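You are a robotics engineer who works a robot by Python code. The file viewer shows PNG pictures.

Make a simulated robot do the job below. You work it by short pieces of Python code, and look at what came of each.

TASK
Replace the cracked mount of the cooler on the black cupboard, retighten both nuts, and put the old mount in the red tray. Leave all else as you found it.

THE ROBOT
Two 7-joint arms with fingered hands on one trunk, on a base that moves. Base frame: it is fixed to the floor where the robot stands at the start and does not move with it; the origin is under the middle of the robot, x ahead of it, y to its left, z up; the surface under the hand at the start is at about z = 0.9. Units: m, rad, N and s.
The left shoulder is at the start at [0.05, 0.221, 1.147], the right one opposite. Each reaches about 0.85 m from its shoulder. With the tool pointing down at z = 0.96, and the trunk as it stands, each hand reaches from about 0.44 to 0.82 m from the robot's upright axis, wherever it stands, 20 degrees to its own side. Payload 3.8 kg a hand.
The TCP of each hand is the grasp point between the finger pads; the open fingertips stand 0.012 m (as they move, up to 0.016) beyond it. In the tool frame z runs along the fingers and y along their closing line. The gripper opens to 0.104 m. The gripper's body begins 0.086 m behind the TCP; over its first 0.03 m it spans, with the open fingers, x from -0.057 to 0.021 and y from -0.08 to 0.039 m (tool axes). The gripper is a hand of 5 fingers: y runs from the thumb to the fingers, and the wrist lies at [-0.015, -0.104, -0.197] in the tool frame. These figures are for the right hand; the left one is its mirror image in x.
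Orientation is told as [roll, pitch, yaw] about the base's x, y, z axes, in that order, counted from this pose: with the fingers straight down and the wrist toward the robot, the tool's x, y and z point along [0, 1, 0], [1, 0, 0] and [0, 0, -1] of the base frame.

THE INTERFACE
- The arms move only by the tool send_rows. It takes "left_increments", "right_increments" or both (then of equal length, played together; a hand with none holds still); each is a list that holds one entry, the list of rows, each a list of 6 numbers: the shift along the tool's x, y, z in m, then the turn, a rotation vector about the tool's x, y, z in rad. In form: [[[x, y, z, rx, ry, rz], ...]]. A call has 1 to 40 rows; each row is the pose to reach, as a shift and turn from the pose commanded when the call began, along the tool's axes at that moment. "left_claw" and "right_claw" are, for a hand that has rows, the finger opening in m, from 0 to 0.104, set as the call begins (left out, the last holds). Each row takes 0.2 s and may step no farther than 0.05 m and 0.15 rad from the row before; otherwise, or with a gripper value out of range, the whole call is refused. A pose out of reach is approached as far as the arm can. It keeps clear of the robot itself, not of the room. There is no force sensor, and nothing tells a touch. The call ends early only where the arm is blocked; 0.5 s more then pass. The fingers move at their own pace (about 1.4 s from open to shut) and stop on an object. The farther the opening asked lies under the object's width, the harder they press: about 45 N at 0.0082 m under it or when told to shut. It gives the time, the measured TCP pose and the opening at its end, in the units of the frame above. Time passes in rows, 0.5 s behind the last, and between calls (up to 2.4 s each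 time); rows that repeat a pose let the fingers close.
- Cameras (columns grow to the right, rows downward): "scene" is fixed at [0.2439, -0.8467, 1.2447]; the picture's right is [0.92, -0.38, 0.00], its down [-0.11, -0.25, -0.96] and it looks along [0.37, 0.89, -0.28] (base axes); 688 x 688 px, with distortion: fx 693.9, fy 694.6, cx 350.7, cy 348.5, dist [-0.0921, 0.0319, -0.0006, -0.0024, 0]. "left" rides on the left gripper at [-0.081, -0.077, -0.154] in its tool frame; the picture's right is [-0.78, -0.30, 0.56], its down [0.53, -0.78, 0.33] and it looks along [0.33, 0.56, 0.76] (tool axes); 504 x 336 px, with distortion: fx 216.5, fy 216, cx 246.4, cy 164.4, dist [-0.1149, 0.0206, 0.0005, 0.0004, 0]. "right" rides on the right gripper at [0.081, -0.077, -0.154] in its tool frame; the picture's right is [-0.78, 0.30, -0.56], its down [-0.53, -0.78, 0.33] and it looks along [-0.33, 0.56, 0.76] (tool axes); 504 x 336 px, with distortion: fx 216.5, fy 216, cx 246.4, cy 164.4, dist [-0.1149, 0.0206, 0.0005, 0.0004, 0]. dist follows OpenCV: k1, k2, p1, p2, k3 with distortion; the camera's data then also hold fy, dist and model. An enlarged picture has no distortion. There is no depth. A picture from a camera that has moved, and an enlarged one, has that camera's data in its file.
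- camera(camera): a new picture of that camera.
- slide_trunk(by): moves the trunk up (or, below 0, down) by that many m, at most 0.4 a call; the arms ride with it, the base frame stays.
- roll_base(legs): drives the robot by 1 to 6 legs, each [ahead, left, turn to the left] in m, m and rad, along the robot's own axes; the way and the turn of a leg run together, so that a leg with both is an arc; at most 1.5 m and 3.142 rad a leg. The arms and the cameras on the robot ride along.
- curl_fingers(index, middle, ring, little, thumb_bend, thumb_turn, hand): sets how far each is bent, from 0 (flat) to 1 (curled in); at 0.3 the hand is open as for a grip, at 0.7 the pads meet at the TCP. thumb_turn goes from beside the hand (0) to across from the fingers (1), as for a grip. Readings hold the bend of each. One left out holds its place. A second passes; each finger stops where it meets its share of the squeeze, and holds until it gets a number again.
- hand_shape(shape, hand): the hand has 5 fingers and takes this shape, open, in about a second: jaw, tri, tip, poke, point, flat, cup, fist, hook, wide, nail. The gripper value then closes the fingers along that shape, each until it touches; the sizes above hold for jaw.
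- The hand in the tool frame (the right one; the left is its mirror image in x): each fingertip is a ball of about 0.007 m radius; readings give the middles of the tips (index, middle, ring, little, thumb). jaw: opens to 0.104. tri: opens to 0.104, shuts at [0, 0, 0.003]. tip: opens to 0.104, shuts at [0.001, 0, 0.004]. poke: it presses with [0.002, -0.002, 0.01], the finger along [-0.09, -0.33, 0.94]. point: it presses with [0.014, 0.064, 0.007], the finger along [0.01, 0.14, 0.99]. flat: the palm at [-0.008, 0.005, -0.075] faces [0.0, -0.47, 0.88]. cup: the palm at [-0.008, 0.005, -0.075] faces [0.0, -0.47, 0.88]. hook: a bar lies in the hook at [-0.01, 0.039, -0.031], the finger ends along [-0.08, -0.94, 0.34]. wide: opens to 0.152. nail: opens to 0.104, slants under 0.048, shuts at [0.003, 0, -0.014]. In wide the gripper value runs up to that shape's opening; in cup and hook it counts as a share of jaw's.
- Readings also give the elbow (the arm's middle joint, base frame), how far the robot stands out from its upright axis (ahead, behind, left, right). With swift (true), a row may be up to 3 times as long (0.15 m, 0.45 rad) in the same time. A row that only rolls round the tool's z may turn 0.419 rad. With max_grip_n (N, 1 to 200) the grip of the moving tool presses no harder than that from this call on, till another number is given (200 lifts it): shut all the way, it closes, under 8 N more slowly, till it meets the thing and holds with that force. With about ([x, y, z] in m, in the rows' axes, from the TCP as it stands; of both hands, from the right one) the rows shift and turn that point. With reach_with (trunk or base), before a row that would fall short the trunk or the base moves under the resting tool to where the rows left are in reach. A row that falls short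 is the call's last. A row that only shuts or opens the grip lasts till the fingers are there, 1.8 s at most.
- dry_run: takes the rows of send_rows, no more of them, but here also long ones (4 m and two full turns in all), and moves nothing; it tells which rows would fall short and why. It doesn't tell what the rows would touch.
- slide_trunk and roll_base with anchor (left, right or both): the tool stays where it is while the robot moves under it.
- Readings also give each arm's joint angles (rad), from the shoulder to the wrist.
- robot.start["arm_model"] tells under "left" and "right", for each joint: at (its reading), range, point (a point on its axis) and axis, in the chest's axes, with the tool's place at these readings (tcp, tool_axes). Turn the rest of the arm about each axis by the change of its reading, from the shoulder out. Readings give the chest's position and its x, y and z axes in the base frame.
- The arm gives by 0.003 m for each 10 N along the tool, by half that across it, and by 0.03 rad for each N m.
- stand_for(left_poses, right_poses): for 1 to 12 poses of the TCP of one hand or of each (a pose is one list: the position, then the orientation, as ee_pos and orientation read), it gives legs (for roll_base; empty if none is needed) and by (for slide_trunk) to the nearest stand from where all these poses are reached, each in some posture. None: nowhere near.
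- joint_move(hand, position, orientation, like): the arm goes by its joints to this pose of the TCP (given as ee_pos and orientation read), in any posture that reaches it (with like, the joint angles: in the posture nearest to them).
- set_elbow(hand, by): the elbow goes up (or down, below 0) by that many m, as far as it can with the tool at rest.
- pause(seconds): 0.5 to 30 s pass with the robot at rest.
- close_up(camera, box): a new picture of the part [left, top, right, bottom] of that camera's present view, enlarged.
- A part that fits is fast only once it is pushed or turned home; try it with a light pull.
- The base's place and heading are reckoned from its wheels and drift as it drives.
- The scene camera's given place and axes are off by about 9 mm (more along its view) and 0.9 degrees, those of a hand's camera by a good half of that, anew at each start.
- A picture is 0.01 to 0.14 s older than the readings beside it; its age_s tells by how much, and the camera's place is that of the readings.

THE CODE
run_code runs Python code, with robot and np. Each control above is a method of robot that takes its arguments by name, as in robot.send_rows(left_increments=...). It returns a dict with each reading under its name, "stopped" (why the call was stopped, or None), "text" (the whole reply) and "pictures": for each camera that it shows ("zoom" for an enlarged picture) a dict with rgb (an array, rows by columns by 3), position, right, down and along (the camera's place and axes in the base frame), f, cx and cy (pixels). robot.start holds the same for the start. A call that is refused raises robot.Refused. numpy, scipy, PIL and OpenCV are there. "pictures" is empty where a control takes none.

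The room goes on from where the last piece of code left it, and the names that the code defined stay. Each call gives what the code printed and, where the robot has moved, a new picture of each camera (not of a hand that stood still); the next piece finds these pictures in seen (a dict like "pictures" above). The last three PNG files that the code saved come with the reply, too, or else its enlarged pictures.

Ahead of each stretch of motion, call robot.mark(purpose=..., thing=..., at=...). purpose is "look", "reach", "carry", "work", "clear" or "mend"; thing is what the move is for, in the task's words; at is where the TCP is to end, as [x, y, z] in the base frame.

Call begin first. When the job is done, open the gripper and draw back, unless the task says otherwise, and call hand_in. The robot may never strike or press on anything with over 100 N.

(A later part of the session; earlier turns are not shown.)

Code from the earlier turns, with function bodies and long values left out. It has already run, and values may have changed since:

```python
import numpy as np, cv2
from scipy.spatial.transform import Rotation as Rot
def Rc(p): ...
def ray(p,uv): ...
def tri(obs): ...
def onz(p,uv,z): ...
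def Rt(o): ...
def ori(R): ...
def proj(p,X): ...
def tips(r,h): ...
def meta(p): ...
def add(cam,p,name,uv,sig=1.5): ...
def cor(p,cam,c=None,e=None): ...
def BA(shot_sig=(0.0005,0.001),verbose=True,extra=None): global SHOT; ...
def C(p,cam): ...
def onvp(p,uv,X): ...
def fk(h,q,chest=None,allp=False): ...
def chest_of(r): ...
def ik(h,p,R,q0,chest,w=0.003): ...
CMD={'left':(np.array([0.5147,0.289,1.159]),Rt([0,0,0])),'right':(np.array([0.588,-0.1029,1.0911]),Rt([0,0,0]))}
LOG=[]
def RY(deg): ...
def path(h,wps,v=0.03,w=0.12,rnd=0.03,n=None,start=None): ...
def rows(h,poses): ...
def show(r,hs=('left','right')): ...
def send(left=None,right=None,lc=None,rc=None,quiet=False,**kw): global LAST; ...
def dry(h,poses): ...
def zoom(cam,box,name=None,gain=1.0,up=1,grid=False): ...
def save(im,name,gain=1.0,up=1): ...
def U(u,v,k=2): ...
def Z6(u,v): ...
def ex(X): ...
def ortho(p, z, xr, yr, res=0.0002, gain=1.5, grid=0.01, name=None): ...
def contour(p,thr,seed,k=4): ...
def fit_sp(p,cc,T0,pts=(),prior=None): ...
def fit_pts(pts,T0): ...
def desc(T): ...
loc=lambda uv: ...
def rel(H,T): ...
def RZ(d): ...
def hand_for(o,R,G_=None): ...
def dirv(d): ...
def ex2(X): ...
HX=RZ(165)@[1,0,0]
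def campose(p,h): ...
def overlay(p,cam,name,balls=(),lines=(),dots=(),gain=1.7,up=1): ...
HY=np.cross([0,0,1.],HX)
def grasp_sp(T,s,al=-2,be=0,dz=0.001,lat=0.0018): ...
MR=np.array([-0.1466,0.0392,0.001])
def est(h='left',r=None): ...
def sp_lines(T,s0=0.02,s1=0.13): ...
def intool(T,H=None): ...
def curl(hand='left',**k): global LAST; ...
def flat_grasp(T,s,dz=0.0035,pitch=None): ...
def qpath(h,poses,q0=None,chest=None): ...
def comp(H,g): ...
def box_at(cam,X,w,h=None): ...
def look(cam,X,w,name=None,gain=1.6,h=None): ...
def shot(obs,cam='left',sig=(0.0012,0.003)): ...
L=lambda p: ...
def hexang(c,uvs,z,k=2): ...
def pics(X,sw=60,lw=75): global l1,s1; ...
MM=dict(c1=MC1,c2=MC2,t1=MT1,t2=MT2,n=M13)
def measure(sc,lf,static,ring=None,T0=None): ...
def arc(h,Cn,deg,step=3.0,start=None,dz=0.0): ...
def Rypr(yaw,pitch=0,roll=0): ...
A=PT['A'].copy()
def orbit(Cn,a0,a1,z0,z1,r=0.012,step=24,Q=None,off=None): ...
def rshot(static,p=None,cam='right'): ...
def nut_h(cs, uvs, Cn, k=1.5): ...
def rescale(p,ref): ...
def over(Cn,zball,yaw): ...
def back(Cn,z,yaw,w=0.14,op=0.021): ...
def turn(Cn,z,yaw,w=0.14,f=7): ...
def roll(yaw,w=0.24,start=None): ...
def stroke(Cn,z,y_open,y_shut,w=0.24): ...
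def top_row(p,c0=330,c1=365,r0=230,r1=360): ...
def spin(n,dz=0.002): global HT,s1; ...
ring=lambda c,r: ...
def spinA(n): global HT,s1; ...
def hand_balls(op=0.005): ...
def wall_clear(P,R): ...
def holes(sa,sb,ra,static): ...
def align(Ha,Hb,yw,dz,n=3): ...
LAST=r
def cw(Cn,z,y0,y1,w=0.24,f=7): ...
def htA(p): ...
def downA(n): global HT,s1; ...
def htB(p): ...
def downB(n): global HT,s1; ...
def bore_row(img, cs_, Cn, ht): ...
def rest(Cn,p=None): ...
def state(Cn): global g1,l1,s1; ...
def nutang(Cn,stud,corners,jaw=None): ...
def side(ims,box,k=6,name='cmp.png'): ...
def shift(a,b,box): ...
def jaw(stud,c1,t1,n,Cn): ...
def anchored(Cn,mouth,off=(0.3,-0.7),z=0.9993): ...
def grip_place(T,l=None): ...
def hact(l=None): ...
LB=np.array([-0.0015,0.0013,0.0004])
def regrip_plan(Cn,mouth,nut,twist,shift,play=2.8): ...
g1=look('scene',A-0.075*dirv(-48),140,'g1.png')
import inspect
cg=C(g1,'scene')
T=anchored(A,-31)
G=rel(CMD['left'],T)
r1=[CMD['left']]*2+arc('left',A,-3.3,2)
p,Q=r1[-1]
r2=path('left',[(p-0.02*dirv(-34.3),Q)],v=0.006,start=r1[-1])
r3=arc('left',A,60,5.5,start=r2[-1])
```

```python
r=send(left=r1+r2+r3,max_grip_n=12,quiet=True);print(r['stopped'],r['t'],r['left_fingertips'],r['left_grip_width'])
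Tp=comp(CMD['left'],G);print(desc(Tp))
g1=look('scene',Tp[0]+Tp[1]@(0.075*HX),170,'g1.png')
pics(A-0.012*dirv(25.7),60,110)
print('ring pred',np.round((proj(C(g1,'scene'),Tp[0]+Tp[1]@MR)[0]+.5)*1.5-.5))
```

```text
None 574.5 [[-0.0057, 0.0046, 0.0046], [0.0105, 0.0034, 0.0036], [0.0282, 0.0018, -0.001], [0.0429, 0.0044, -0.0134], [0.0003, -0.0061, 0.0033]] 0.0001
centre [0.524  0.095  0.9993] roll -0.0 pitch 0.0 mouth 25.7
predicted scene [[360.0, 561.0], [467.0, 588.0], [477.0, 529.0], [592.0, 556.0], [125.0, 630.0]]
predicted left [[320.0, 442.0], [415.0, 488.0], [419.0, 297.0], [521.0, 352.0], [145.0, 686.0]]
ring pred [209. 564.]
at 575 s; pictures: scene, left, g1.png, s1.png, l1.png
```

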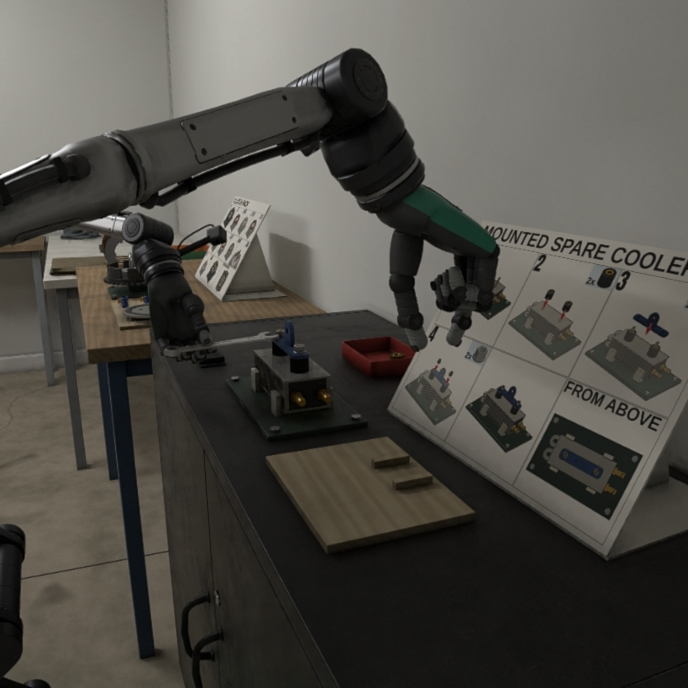

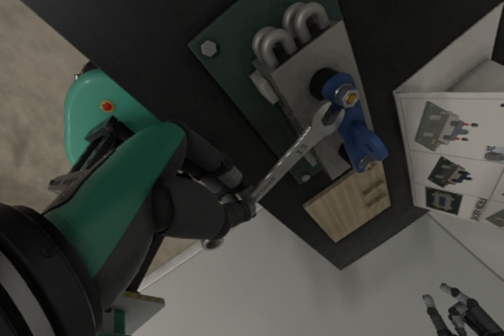

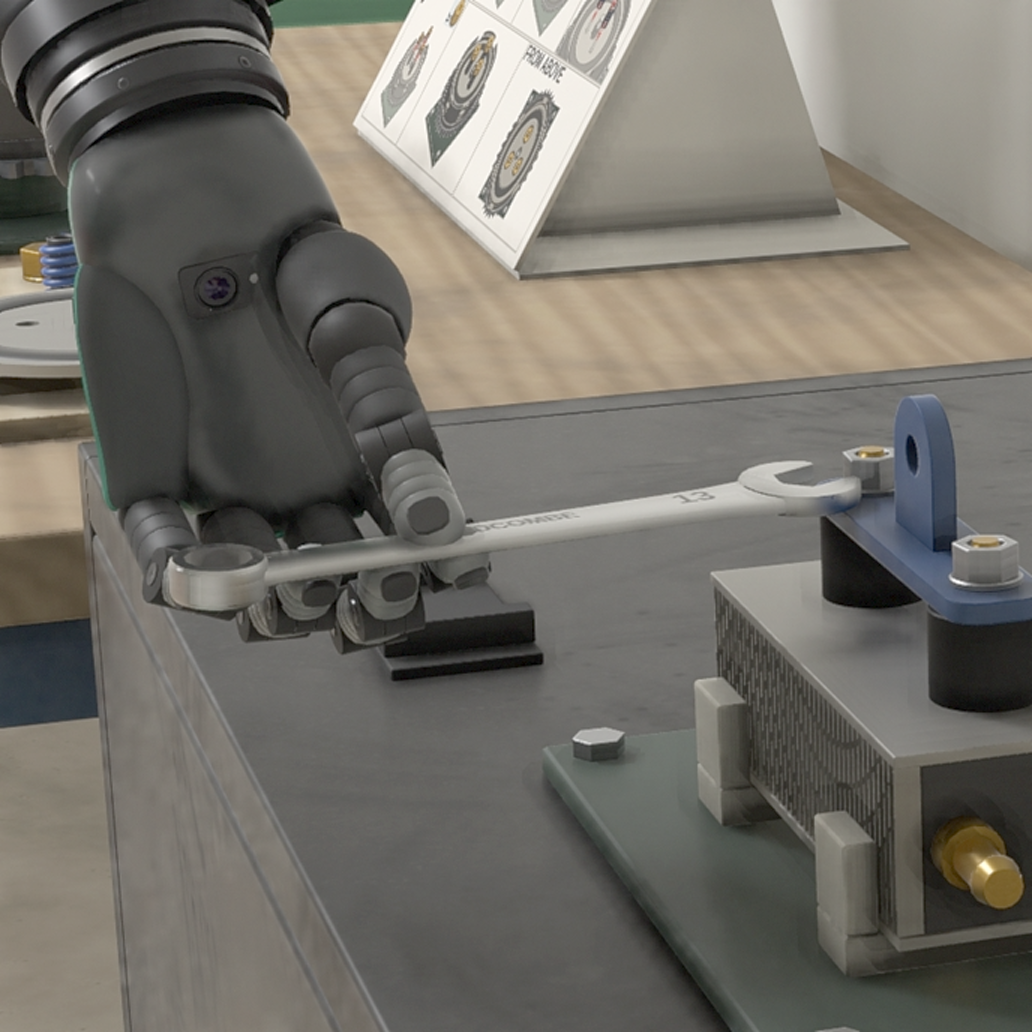

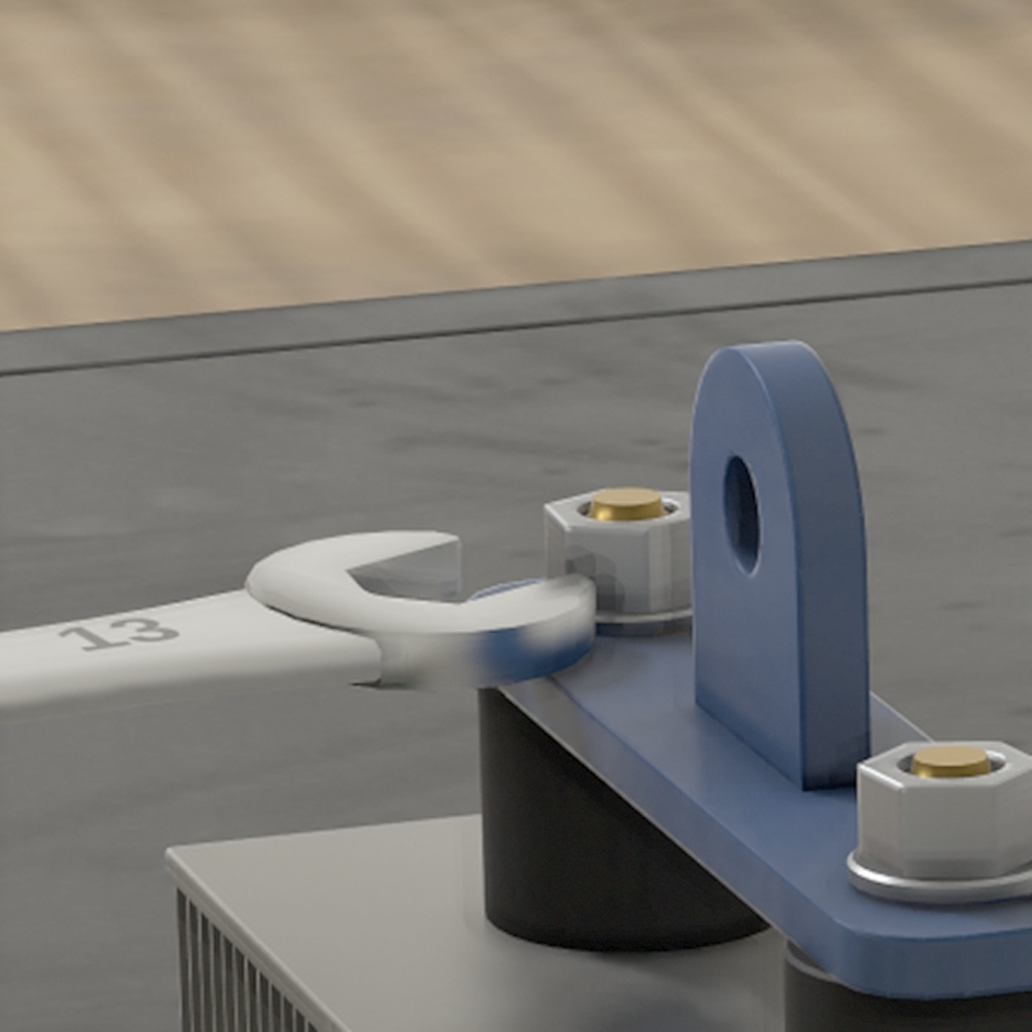

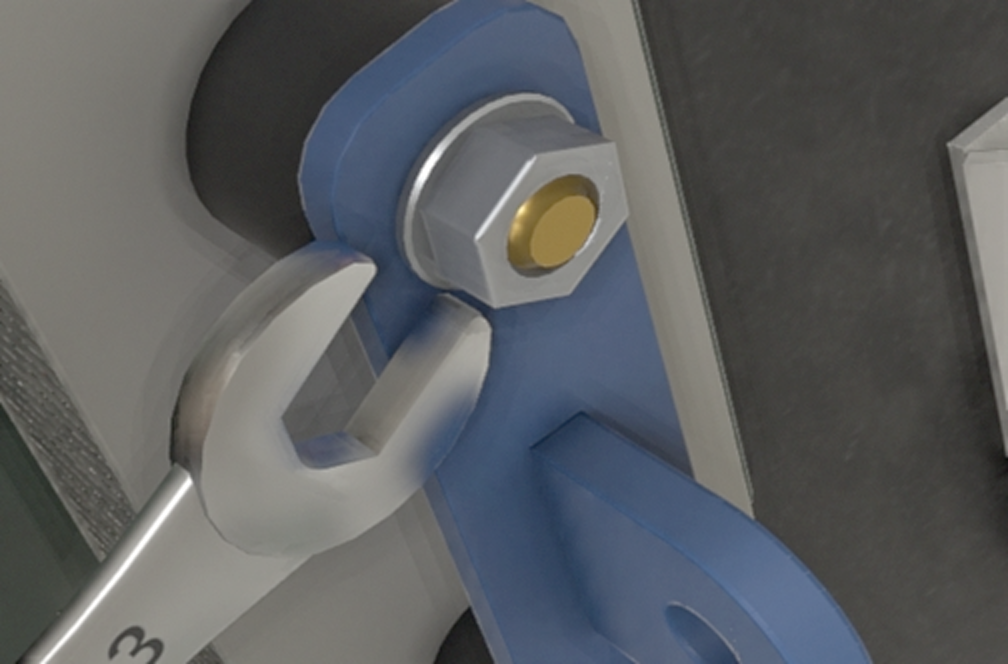

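```python
T,cl=measure({'c1':(346,570),'t1':(459,538),'n':(120,635)},{'c1':(281,417),'c2':(378,455),'t1':(376,270),'t2':(480,315)},[(A,(563,229))],ring=(218,561))
a=hexang(cl,[(535,153),(613,142),(628,214),(571,294),(494,306),(476,238)],1.0007);print(a)
print('nut in spanner frame',T[1].T@(A-T[0])*1e3)
grip_place(T)
```

```text
shot corr [ 0.515  -0.1907  0.4535 -0.4591 -0.5509  0.2898] res [0.1 0. ]
centre [0.5236 0.0983 0.9975] roll 2.7 pitch 0.7 mouth 28.3 [array([1.6, 0.1]), array([ 1.3, -0.2]), array([-0.3, -1.2]), array([-0.4, -0.4]), array([-1. , -0.1]), array([-1.8,  0.3]), array([-0.6,  1.8]), array([-1.3, -1.2])]
[0.5423 0.1034 1.0007] [0.0077 0.0075 0.0075 0.0078 0.0075 0.0075]
26.334540501527403
nut in spanner frame [18.9775 -4.4988  4.4816]
thumb,index,middle,ring (along, across [+ = front edge], height): [99.8 -2.5  2.6] [91.8 -1.9 -6.7] [107.6  -5.3  -8.6] [124.5 -12.4  -9.8]
at 575 s; pictures: none, as the robot has not moved
```

```python
G=rel(CMD['left'],T)
m=26.3
w=lambda d,z=1.0000: hand_for(np.r_[A[:2],z]-d*dirv(m),RZ(m))
print(w(0.009)[0],CMD['left'][0],np.degrees(Rot.from_matrix(w(0)[1]@CMD['left'][1].T).magnitude()))
rr=path('left',[w(0.018),w(0.009)],v=0.004,w=0.03,rnd=0.002)
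robot.mark(purpose='work',thing='left nut (spanner)',at=[float(x) for x in w(0)[0]])
r=send(left=rr,quiet=True);print(r['stopped'],len(rr))
est('left')
pics(A-0.008*dirv(m),50,90)
```

```text
[0.4381 0.0842 0.9964] [0.4276 0.0802 0.9965] 3.4014483954785204
None 6
dev mm cam [-2.7 -0.2 -0.9] fk [-5.7 -0.1  0.6] ee [-4.3  0.7  0.6]
predicted scene [[411.0, 554.0], [540.0, 585.0], [548.0, 516.0], [687.0, 548.0], [136.0, 636.0]]
predicted left [[372.0, 380.0], [493.0, 427.0], [488.0, 190.0], [619.0, 248.0], [166.0, 698.0]]
at 576 s; pictures: scene, left, s1.png, l1.png
```

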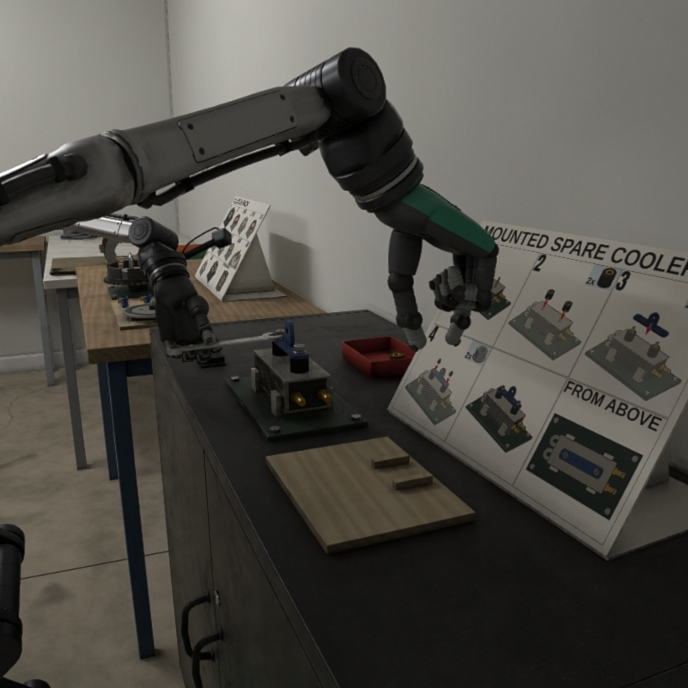

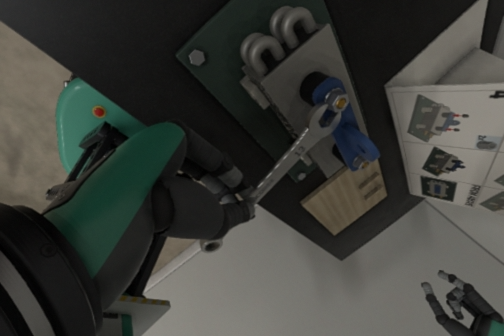

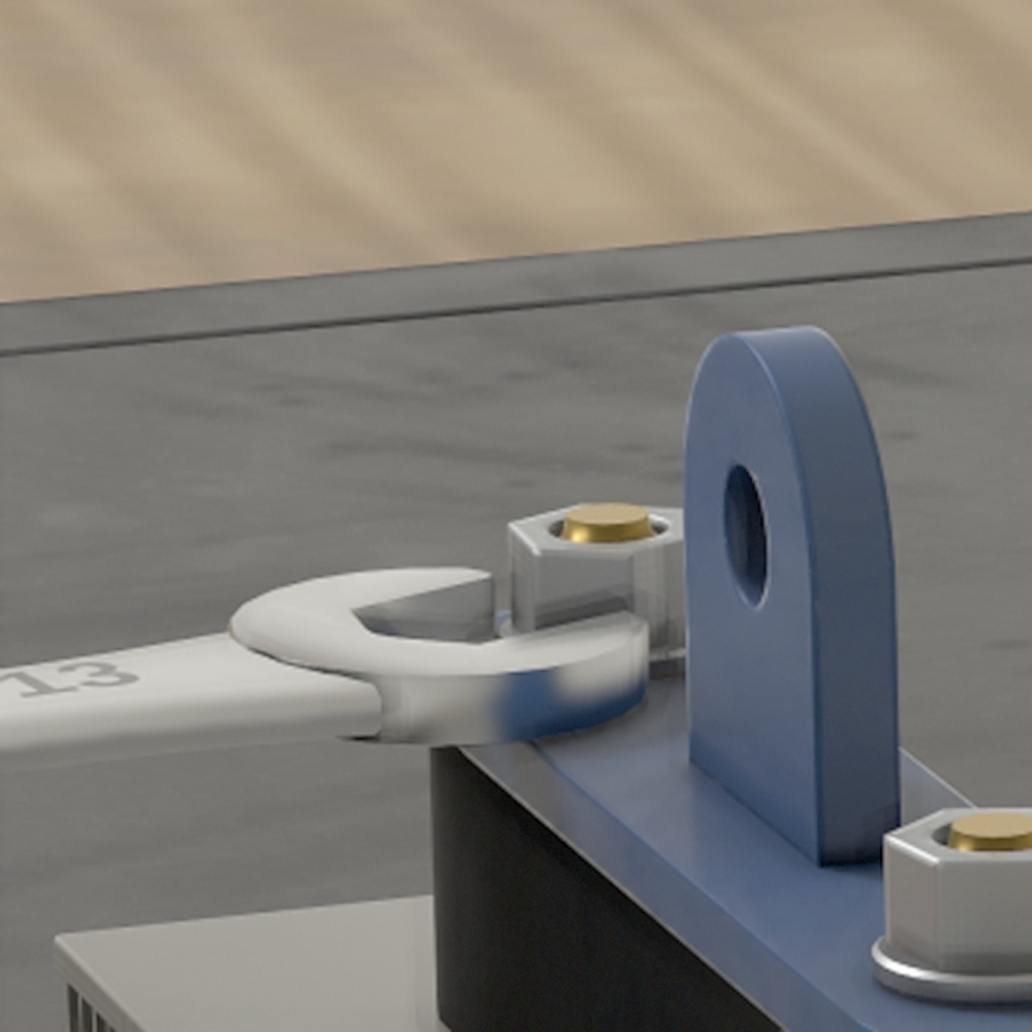

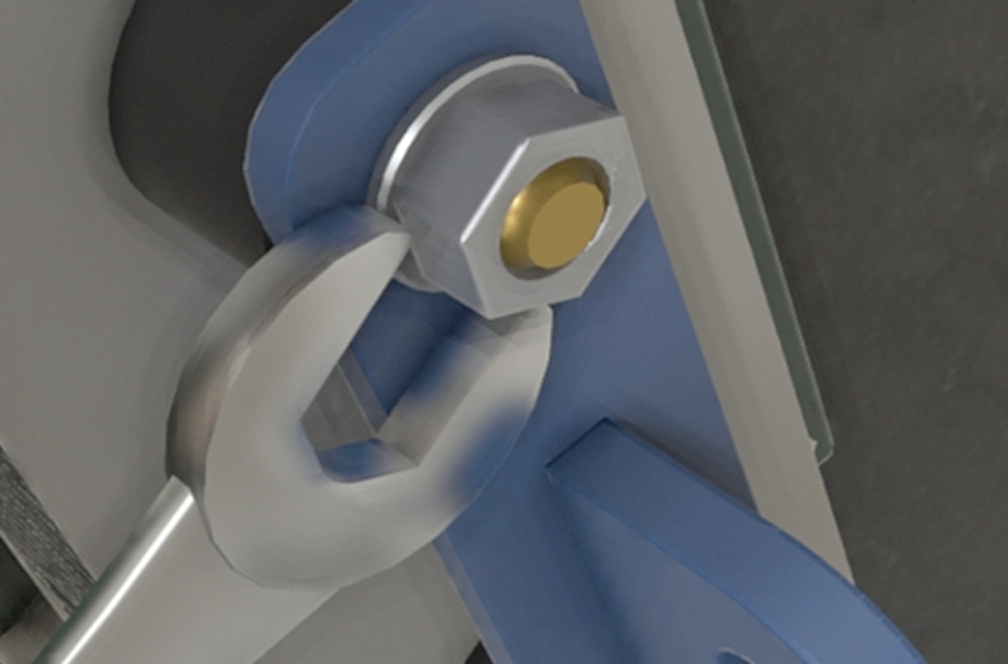

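```python
T,cl=measure({'c1':(353,611),'t1':(492,574),'t2':(637,615),'n':(72,681)},{'c1':(302,421),'c2':(416,466),'t1':(410,237)},[(A,(567,226))])
print('nut in spanner frame',T[1].T@(A-T[0])*1e3)
grip_place(T)
Ha=hact();print(Ha[0]-CMD['left'][0]);print(np.degrees(Rot.from_matrix(Rt(LAST['left_orientation'])@CMD['left'][1].T).as_rotvec()),np.degrees(Rot.from_matrix(fk('left',LAST['left_joint angles'],chest_of(LAST))[1]@CMD['left'][1].T).as_rotvec()))
print(LAST['left_fingertips'],LAST['left_joint angles'])
for l,c in LOG[-4:]:
    print(l['t'],np.array(l['left_ee_pos'])-c['left'][0],np.degrees(Rot.from_matrix(Rt(l['left_orientation'])@c['left'][1].T).as_rotvec()),l['left_joint angles'],l['chest position'])
g1=look('scene',T[0]+T[1]@(0.075*HX),170,'g1.png')
print('ring pred',np.round((proj(C(g1,'scene'),T[0]+T[1]@MR)[0]+.5)*1.5-.5))
```

```text
shot corr [-0.7059 -0.4941  0.1951 -0.4888  0.4312 -0.6765] res [-0.   0.1]
centre [0.5292 0.0964 0.9966] roll 2.1 pitch 1.6 mouth 25.4 [array([1., 0.]), array([ 1.7, -0.9]), array([ 1.2, -0.1]), array([-0.2, -0.7]), array([0.6, 1.9]), array([-4.9,  1.3]), array([-0.8,  0.8])]
nut in spanner frame [14.8371  0.5063  5.3004]
thumb,index,middle,ring (along, across [+ = front edge], height): [99.4 -4.1  2.1] [89.1 -2.8 -7.5] [106.3  -5.8  -9.6] [122.8 -12.1  -9.1]
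[-0.0042  0.0001  0.0001]
[-0.0507  0.0356 -0.2354] [-0.0859  0.0628 -0.4262]
[[-0.0069, 0.0054, 0.0042], [0.0105, 0.0034, 0.0036], [0.0272, -0.0005, -0.0008], [0.0429, 0.0044, -0.0134], [0.0009, -0.0063, 0.0027]] [1.995, 1.278, -1.929, 2.178, 2.035, -0.792, 2.19]
568.1 [-0.0027  0.0005 -0.0002] [ 0.0642 -0.0185 -0.0192] [1.82, 0.55, -1.841, 0.92, 2.328, -1.934, 0.658] [0.0108, -0.0004, 1.1543]
570.0 [-0.0009  0.0004  0.0002] [0.0821 0.1181 0.1769] [1.833, 0.778, -1.808, 1.185, 2.386, -1.719, 0.981] [0.0109, -0.0005, 1.1543]
574.5 [-0.0005  0.001   0.001 ] [ 0.0911 -0.1666  0.291 ] [2.04, 1.276, -1.946, 2.225, 1.96, -0.813, 2.339] [0.0117, -0.0016, 1.1512]
576.2 [-0.0043  0.0007  0.0006] [-0.0507  0.0356 -0.2354] [1.995, 1.278, -1.929, 2.178, 2.035, -0.792, 2.19] [0.0095, -0.0004, 1.1515]
ring pred [205. 553.]
at 576 s; pictures: g1.png
```

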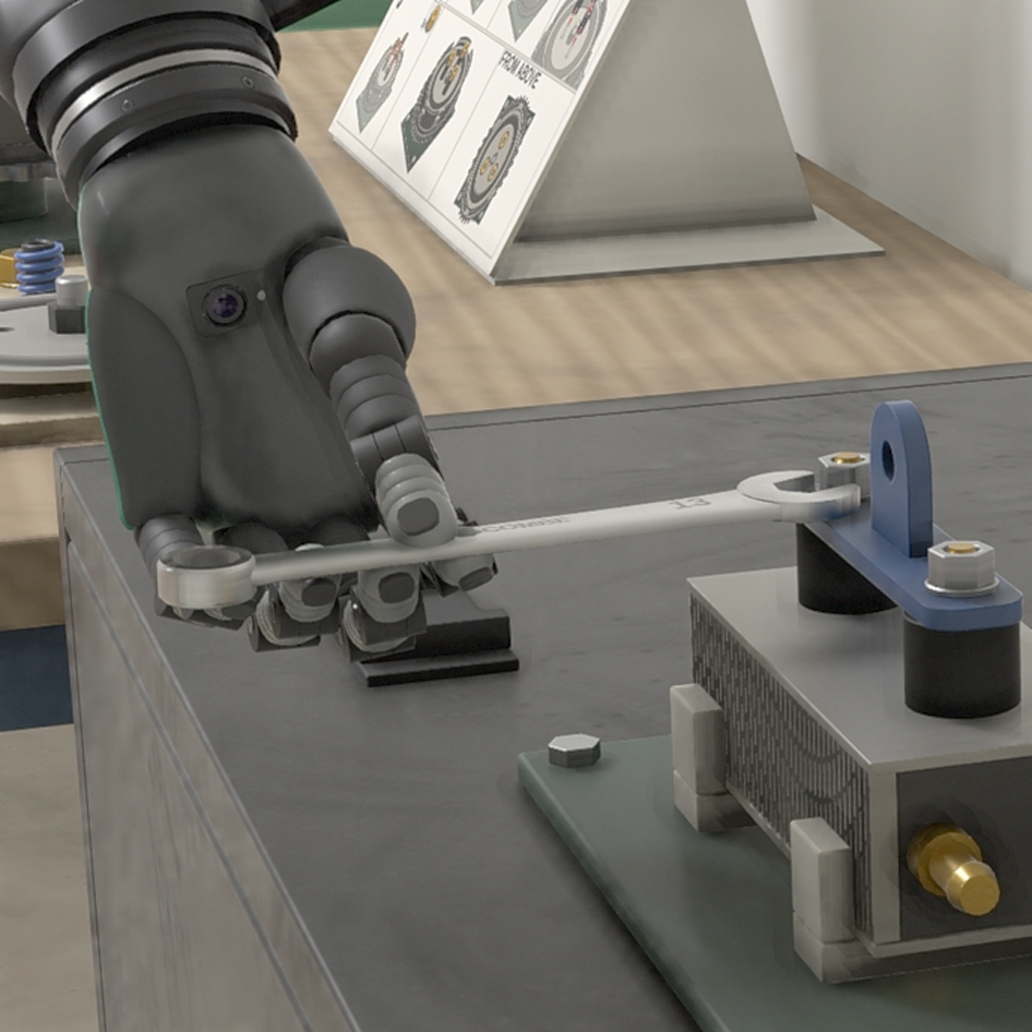

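```python
Ha=(hact()[0]-LB*np.array([0.3,0.3,0]),CMD['left'][1]);Ha[0][2]=CMD['left'][0][2]
G=rel(Ha,T)
print(w(0.017)[0],CMD['left'][0],np.degrees(Rot.from_matrix(w(0)[1]@CMD['left'][1].T).magnitude()))
robot.mark(purpose='mend',thing='spanner jaw onto the left nut',at=[float(x) for x in w(0.0165,1.0003)[0]])
rr=path('left',[(Ha[0]-0.001*dirv(m),Ha[1]),w(0.0165,1.0003)],v=0.004,w=0.02,rnd=0.001)
r=send(left=rr,quiet=True);print(r['stopped'],len(rr),r['left_fingertips'])
est('left')
Tp=comp(CMD['left'],G)
g1=look('scene',Tp[0]+Tp[1]@(0.075*HX),170,'g1.png')
pics(A-0.008*dirv(m),50,90)
print('ring pred',np.round((proj(C(g1,'scene'),Tp[0]+Tp[1]@MR)[0]+.5)*1.5-.5))
```

```text
[0.4327 0.0816 0.9961] [0.4381 0.0842 0.9964] 2.8142444951193726
None 6 [[-0.0052, 0.0052, 0.0042], [0.0114, 0.0028, 0.0042], [0.0271, -0.0002, 0.0], [0.0429, 0.0044, -0.0134], [0.0005, -0.0048, 0.0027]]
dev mm cam [-0.5  1.3 -0.8] fk [-0.4  1.4 -0.5] ee [-1.1  0.6 -0.4]
predicted scene [[334.0, 570.0], [464.0, 601.0], [473.0, 531.0], [612.0, 563.0], [56.0, 653.0]]
predicted left [[314.0, 475.0], [427.0, 518.0], [422.0, 295.0], [543.0, 348.0], [120.0, 781.0]]
ring pred [210. 564.]
at 578 s; pictures: scene, left, g1.png, s1.png, l1.png
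```

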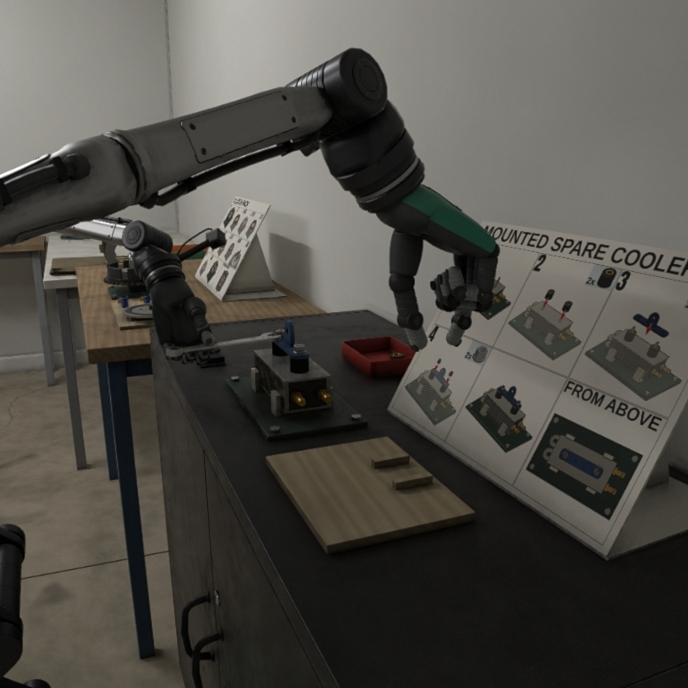

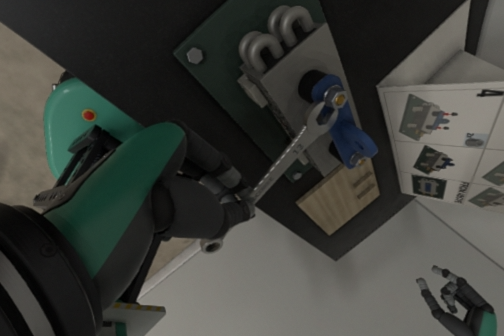

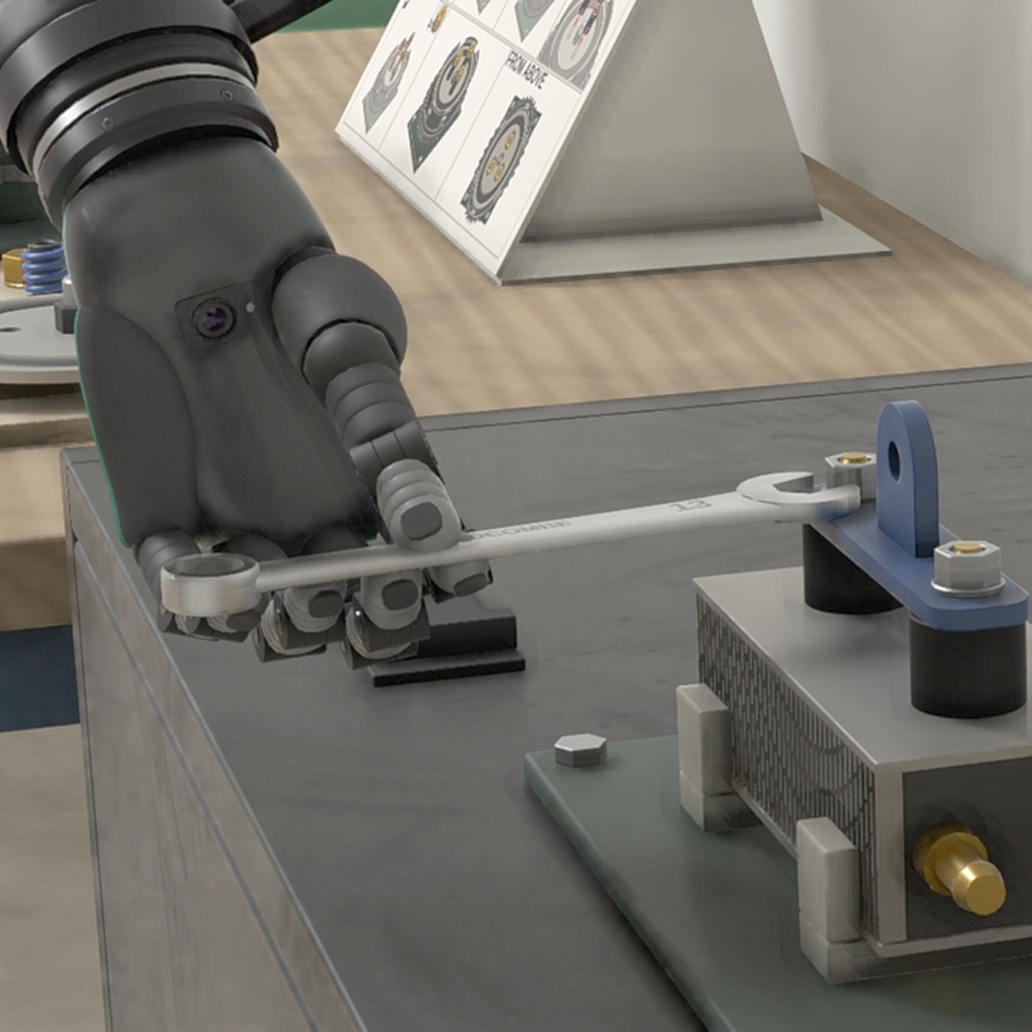

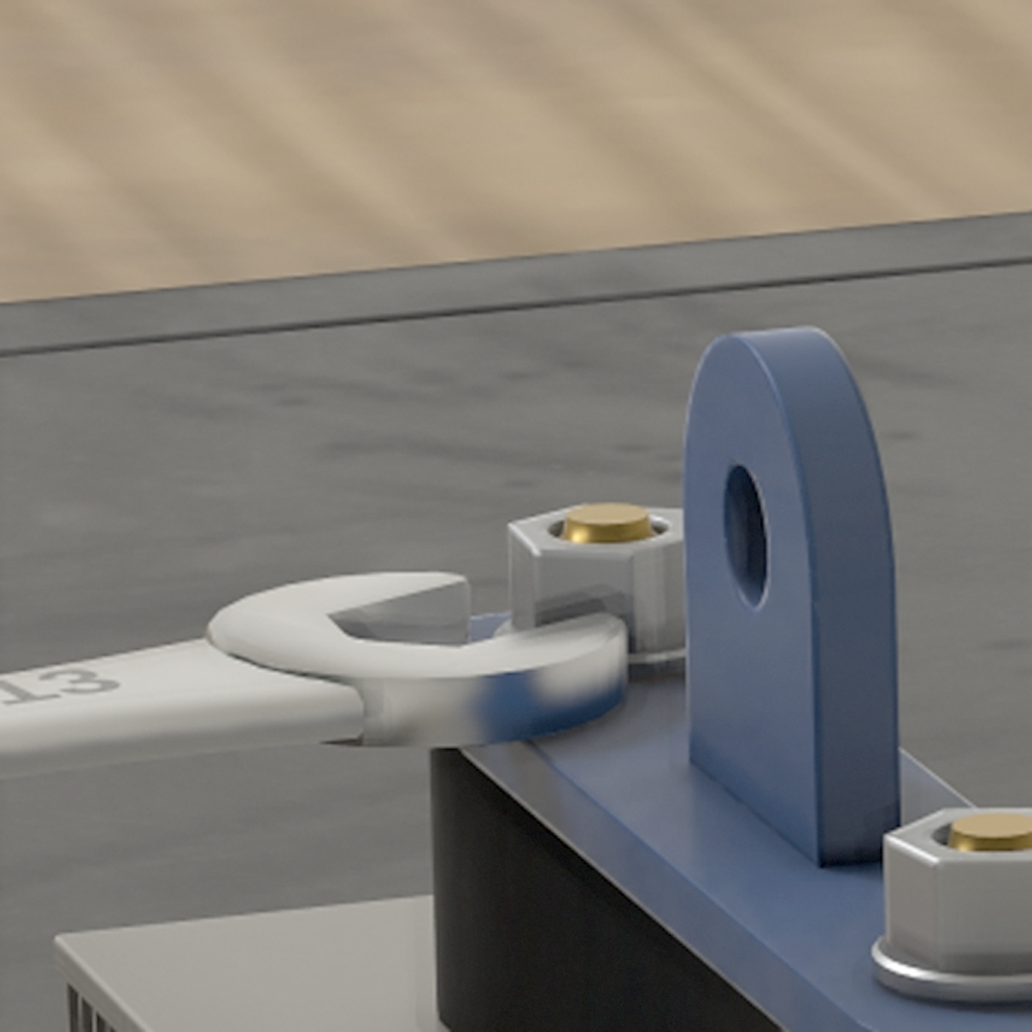

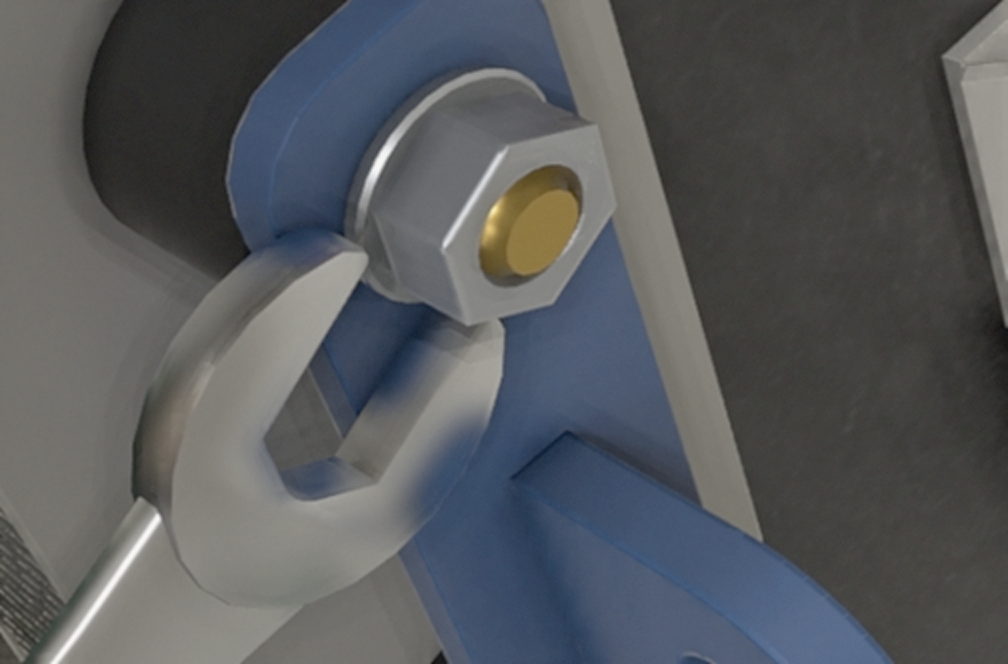

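```python
T,cl=measure({'c1':(329,615),'t1':(466,579),'t2':(615,616),'n':(55,686)},{'c1':(263,441),'c2':(377,481),'t1':(368,254)},[(A,(543,232))],ring=(209,566))
print('nut in spanner frame',T[1].T@(A-T[0])*1e3)
grip_place(T)
print(LAST['left_bend'],LAST['left_grip_width'])
X=CMD['left'][0]
a1=look('scene',X,60,'a1.png');a2=look('left',X,110,'a2.png')
for l,c in LOG[-22:]:
    f=l['left_fingertips'];print(l['t'],f[0],f[1],f[2],f[4],l['left_bend'],l['left_grip_width'])
```

```text
shot corr [-0.0711 -0.5796  0.5797 -0.8388 -0.1695 -0.2724] res [0.  0.1]
centre [0.5275 0.0968 0.9965] roll 0.9 pitch 1.5 mouth 26.8 [array([ 2.7, -1.2]), array([ 1.9, -0.6]), array([0.4, 1.2]), array([-0.3,  0.1]), array([-0.2,  1.2]), array([-6.1, -0. ]), array([-1.4,  2.6]), array([ 0.9, -2.6])]
nut in spanner frame [16.1199 -1.0616  5.4377]
thumb,index,middle,ring (along, across [+ = front edge], height): [98.1 -4.4  0.6] [90.  -3.2 -7.6] [106.5  -5.5  -9.7] [121.8 -11.7 -10.3]
[0.7, 0.71, 0.72, 0.71, 0.7, 1.0] 0.0001
540.2 [-0.005, 0.0053, 0.0037] [0.0117, 0.0028, 0.0035] [0.027, 0.0021, -0.001] [-0.0003, -0.0047, 0.0036] [0.71, 0.71, 0.71, 0.72, 0.7, 1.0] 0.0001
541.2 [-0.005, 0.0053, 0.0037] [0.0117, 0.0028, 0.0035] [0.027, 0.0021, -0.001] [0.0014, -0.005, 0.0035] [0.71, 0.71, 0.71, 0.72, 0.7, 1.0] 0.0001
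543.6 [-0.006, 0.0039, 0.0043] [0.0107, 0.0026, 0.0027] [0.027, 0.0021, -0.001] [-0.0002, -0.0054, 0.003] [0.71, 0.71, 0.71, 0.72, 0.7, 1.0] 0.0001
545.1 [-0.006, 0.0039, 0.0043] [0.0107, 0.0026, 0.0027] [0.027, 0.0021, -0.001] [-0.0002, -0.0054, 0.003] [0.71, 0.71, 0.71, 0.72, 0.7, 1.0] 0.0001
546.6 [-0.0067, 0.0046, 0.0039] [0.0107, 0.0026, 0.0027] [0.027, 0.0021, -0.001] [-0.0002, -0.0054, 0.003] [0.71, 0.71, 0.71, 0.72, 0.7, 1.0] 0.0001
547.9 [-0.007, 0.0039, 0.0031] [0.0107, 0.0026, 0.0027] [0.027, 0.0021, -0.001] [-0.0002, -0.0054, 0.003] [0.71, 0.71, 0.71, 0.72, 0.7, 1.0] 0.0001
549.3 [-0.0076, 0.0033, 0.0041] [0.0107, 0.0026, 0.0027] [0.027, 0.0021, -0.001] [-0.0018, -0.0046, 0.0028] [0.71, 0.71, 0.71, 0.72, 0.7, 1.0] 0.0001
550.7 [-0.0076, 0.0033, 0.0041] [0.0107, 0.0026, 0.0027] [0.027, 0.0021, -0.001] [-0.0018, -0.0046, 0.0028] [0.71, 0.71, 0.71, 0.72, 0.7, 1.0] 0.0001
552.3 [-0.0076, 0.0033, 0.0041] [0.0107, 0.0026, 0.0027] [0.027, 0.0021, -0.001] [-0.0018, -0.0046, 0.0028] [0.71, 0.71, 0.71, 0.72, 0.7, 1.0] 0.0001
556.0 [-0.0076, 0.0033, 0.0041] [0.0107, 0.0026, 0.0027] [0.027, 0.0021, -0.001] [-0.0018, -0.0046, 0.0028] [0.71, 0.71, 0.71, 0.72, 0.7, 1.0] 0.0001
557.3 [-0.0076, 0.0033, 0.0041] [0.0107, 0.0026, 0.0027] [0.027, 0.0021, -0.001] [-0.0018, -0.0046, 0.0028] [0.71, 0.71, 0.71, 0.72, 0.7, 1.0] 0.0001
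558.2 [-0.005, 0.004, 0.0042] [0.0112, 0.0031, 0.0041] [0.027, 0.0021, -0.001] [0.0006, -0.0052, 0.0031] [0.71, 0.71, 0.71, 0.72, 0.7, 1.0] 0.0001
560.5 [-0.005, 0.004, 0.0042] [0.0112, 0.0031, 0.0041] [0.027, 0.0021, -0.001] [0.0006, -0.0052, 0.0031] [0.71, 0.71, 0.71, 0.72, 0.7, 1.0] 0.0001
562.2 [-0.0057, 0.0042, 0.0037] [0.0112, 0.0031, 0.0041] [0.027, 0.0021, -0.001] [0.0006, -0.0052, 0.0031] [0.71, 0.71, 0.71, 0.72, 0.7, 1.0] 0.0001
563.7 [-0.0057, 0.0042, 0.0037] [0.0112, 0.0031, 0.0041] [0.027, 0.0021, -0.001] [0.0006, -0.0052, 0.0031] [0.71, 0.71, 0.71, 0.72, 0.7, 1.0] 0.0001
565.3 [-0.0057, 0.0042, 0.0037] [0.0112, 0.0031, 0.0041] [0.027, 0.0021, -0.001] [0.0006, -0.0052, 0.0031] [0.71, 0.71, 0.71, 0.72, 0.7, 1.0] 0.0001
567.0 [-0.0057, 0.0046, 0.0046] [0.0112, 0.0031, 0.0041] [0.027, 0.0021, -0.001] [0.0006, -0.0052, 0.0031] [0.7, 0.71, 0.71, 0.72, 0.7, 1.0] 0.0001
568.1 [-0.0057, 0.0046, 0.0046] [0.0112, 0.0031, 0.0041] [0.027, 0.0021, -0.001] [0.0006, -0.0052, 0.0031] [0.7, 0.71, 0.71, 0.72, 0.7, 1.0] 0.0001
570.0 [-0.0057, 0.0046, 0.0046] [0.0117, 0.0034, 0.0038] [0.028, 0.0025, 0.0007] [-0.0003, -0.0074, 0.0031] [0.7, 0.71, 0.71, 0.72, 0.7, 1.0] 0.0001
574.5 [-0.0057, 0.0046, 0.0046] [0.0105, 0.0034, 0.0036] [0.0282, 0.0018, -0.001] [0.0003, -0.0061, 0.0033] [0.7, 0.71, 0.72, 0.71, 0.7, 1.0] 0.0001
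576.2 [-0.0069, 0.0054, 0.0042] [0.0105, 0.0034, 0.0036] [0.0272, -0.0005, -0.0008] [0.0009, -0.0063, 0.0027] [0.7, 0.71, 0.72, 0.71, 0.7, 1.0] 0.0001
577.7 [-0.0052, 0.0052, 0.0042] [0.0114, 0.0028, 0.0042] [0.0271, -0.0002, 0.0] [0.0005, -0.0048, 0.0027] [0.7, 0.71, 0.72, 0.71, 0.7, 1.0] 0.0001
at 578 s; pictures: a1.png, a2.png
```

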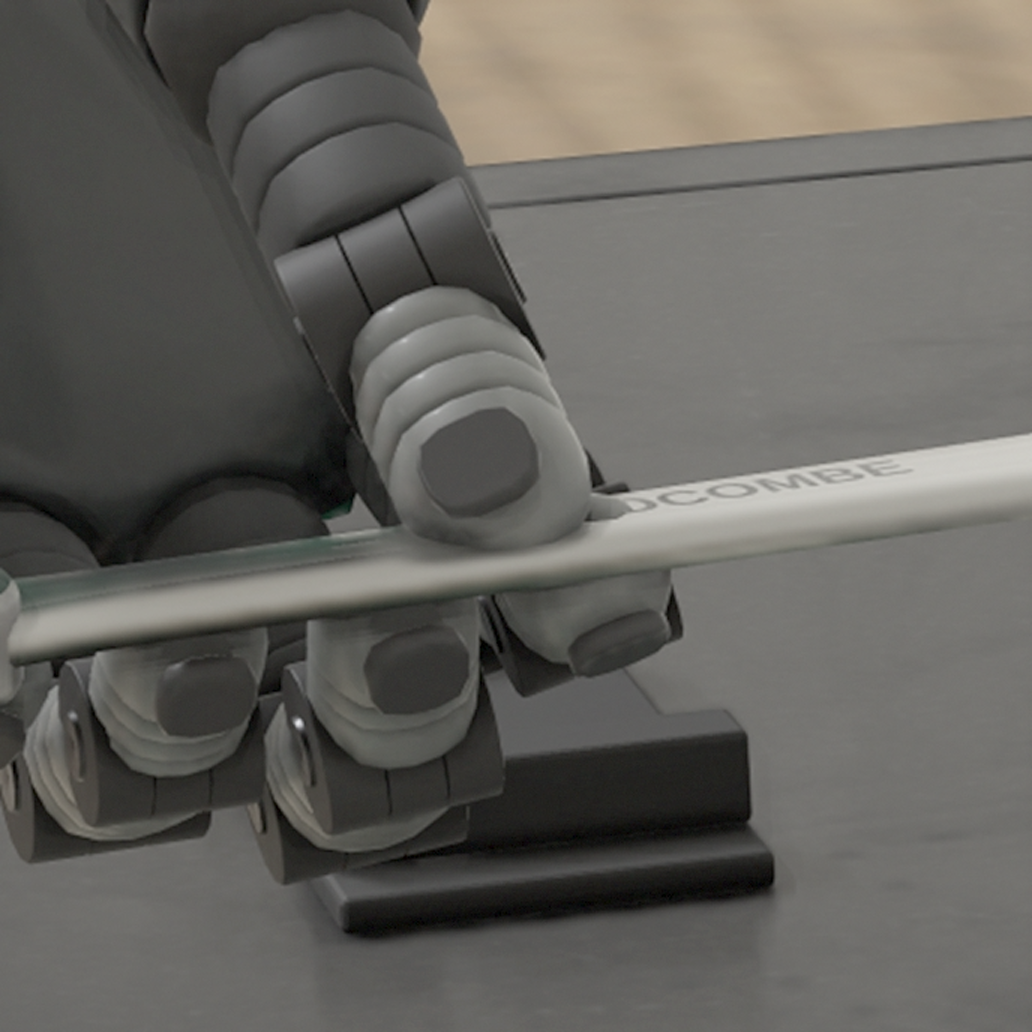

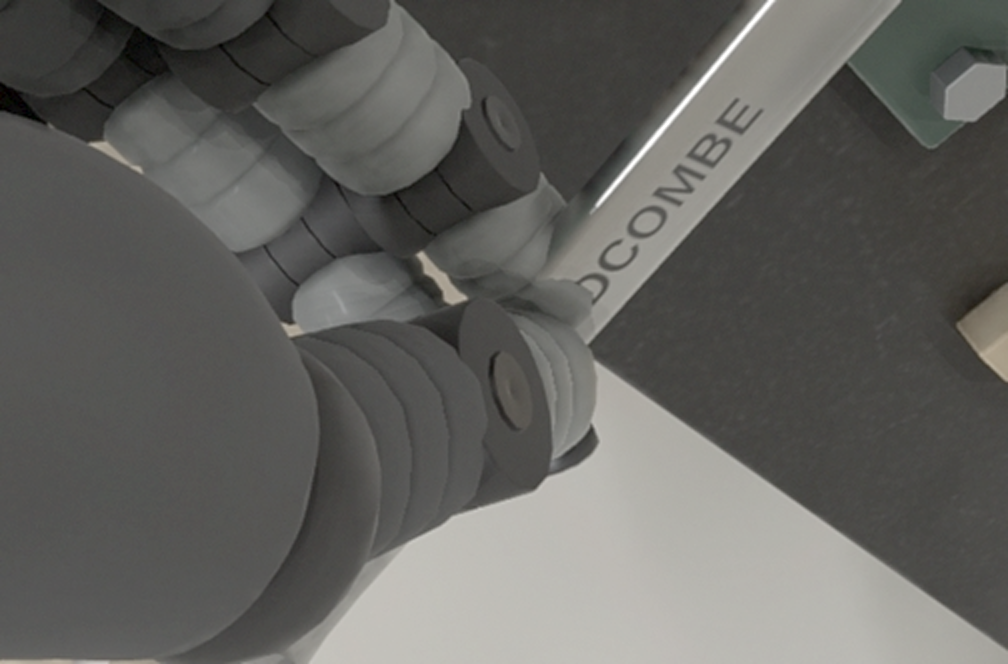

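```python
G=rel(CMD['left'],T)
p,Q=w(0.0175,1.0005)
ax=np.cross(dirv(m-15),[0,0,1]);Rp=Rot.from_rotvec(np.radians(2.0)*ax).as_matrix()
print((Rp@dirv(m-15)))
piv=p+Q@np.array([0,0,0.0035])
tgt=(piv+Rp@(p-piv),Rp@Q)
print(desc(comp(tgt,G)),np.degrees(Rot.from_matrix(tgt[1]@CMD['left'][1].T).magnitude()))
rr=path('left',[tgt],v=0.004,w=0.025)
r=send(left=rr,quiet=True);print(r['stopped'],len(rr),r['left_fingertips'])
Tp=comp(CMD['left'],G)
g1=look('scene',Tp[0]+Tp[1]@(0.075*HX),170,'g1.png')
pics(A-0.008*dirv(m),50,90)
print('ring pred',np.round((proj(C(g1,'scene'),Tp[0]+Tp[1]@MR)[0]+.5)*1.5-.5))
```

```text
[0.98   0.1958 0.0349]
centre [0.5267 0.0953 1.0038] roll -0.5 pitch -1.9 mouth 26.3 3.7325259475185373
None 5 [[-0.0048, 0.0063, 0.0035], [0.0114, 0.0028, 0.0042], [0.0271, -0.0002, 0.0], [0.0429, 0.0044, -0.0134], [0.0001, -0.0049, 0.0017]]
predicted scene [[320.0, 528.0], [450.0, 557.0], [459.0, 483.0], [598.0, 513.0], [43.0, 622.0]]
predicted left [[350.0, 508.0], [460.0, 550.0], [452.0, 328.0], [569.0, 381.0], [166.0, 814.0]]
ring pred [206. 579.]
at 579 s; pictures: scene, left, g1.png, s1.png, l1.png
```

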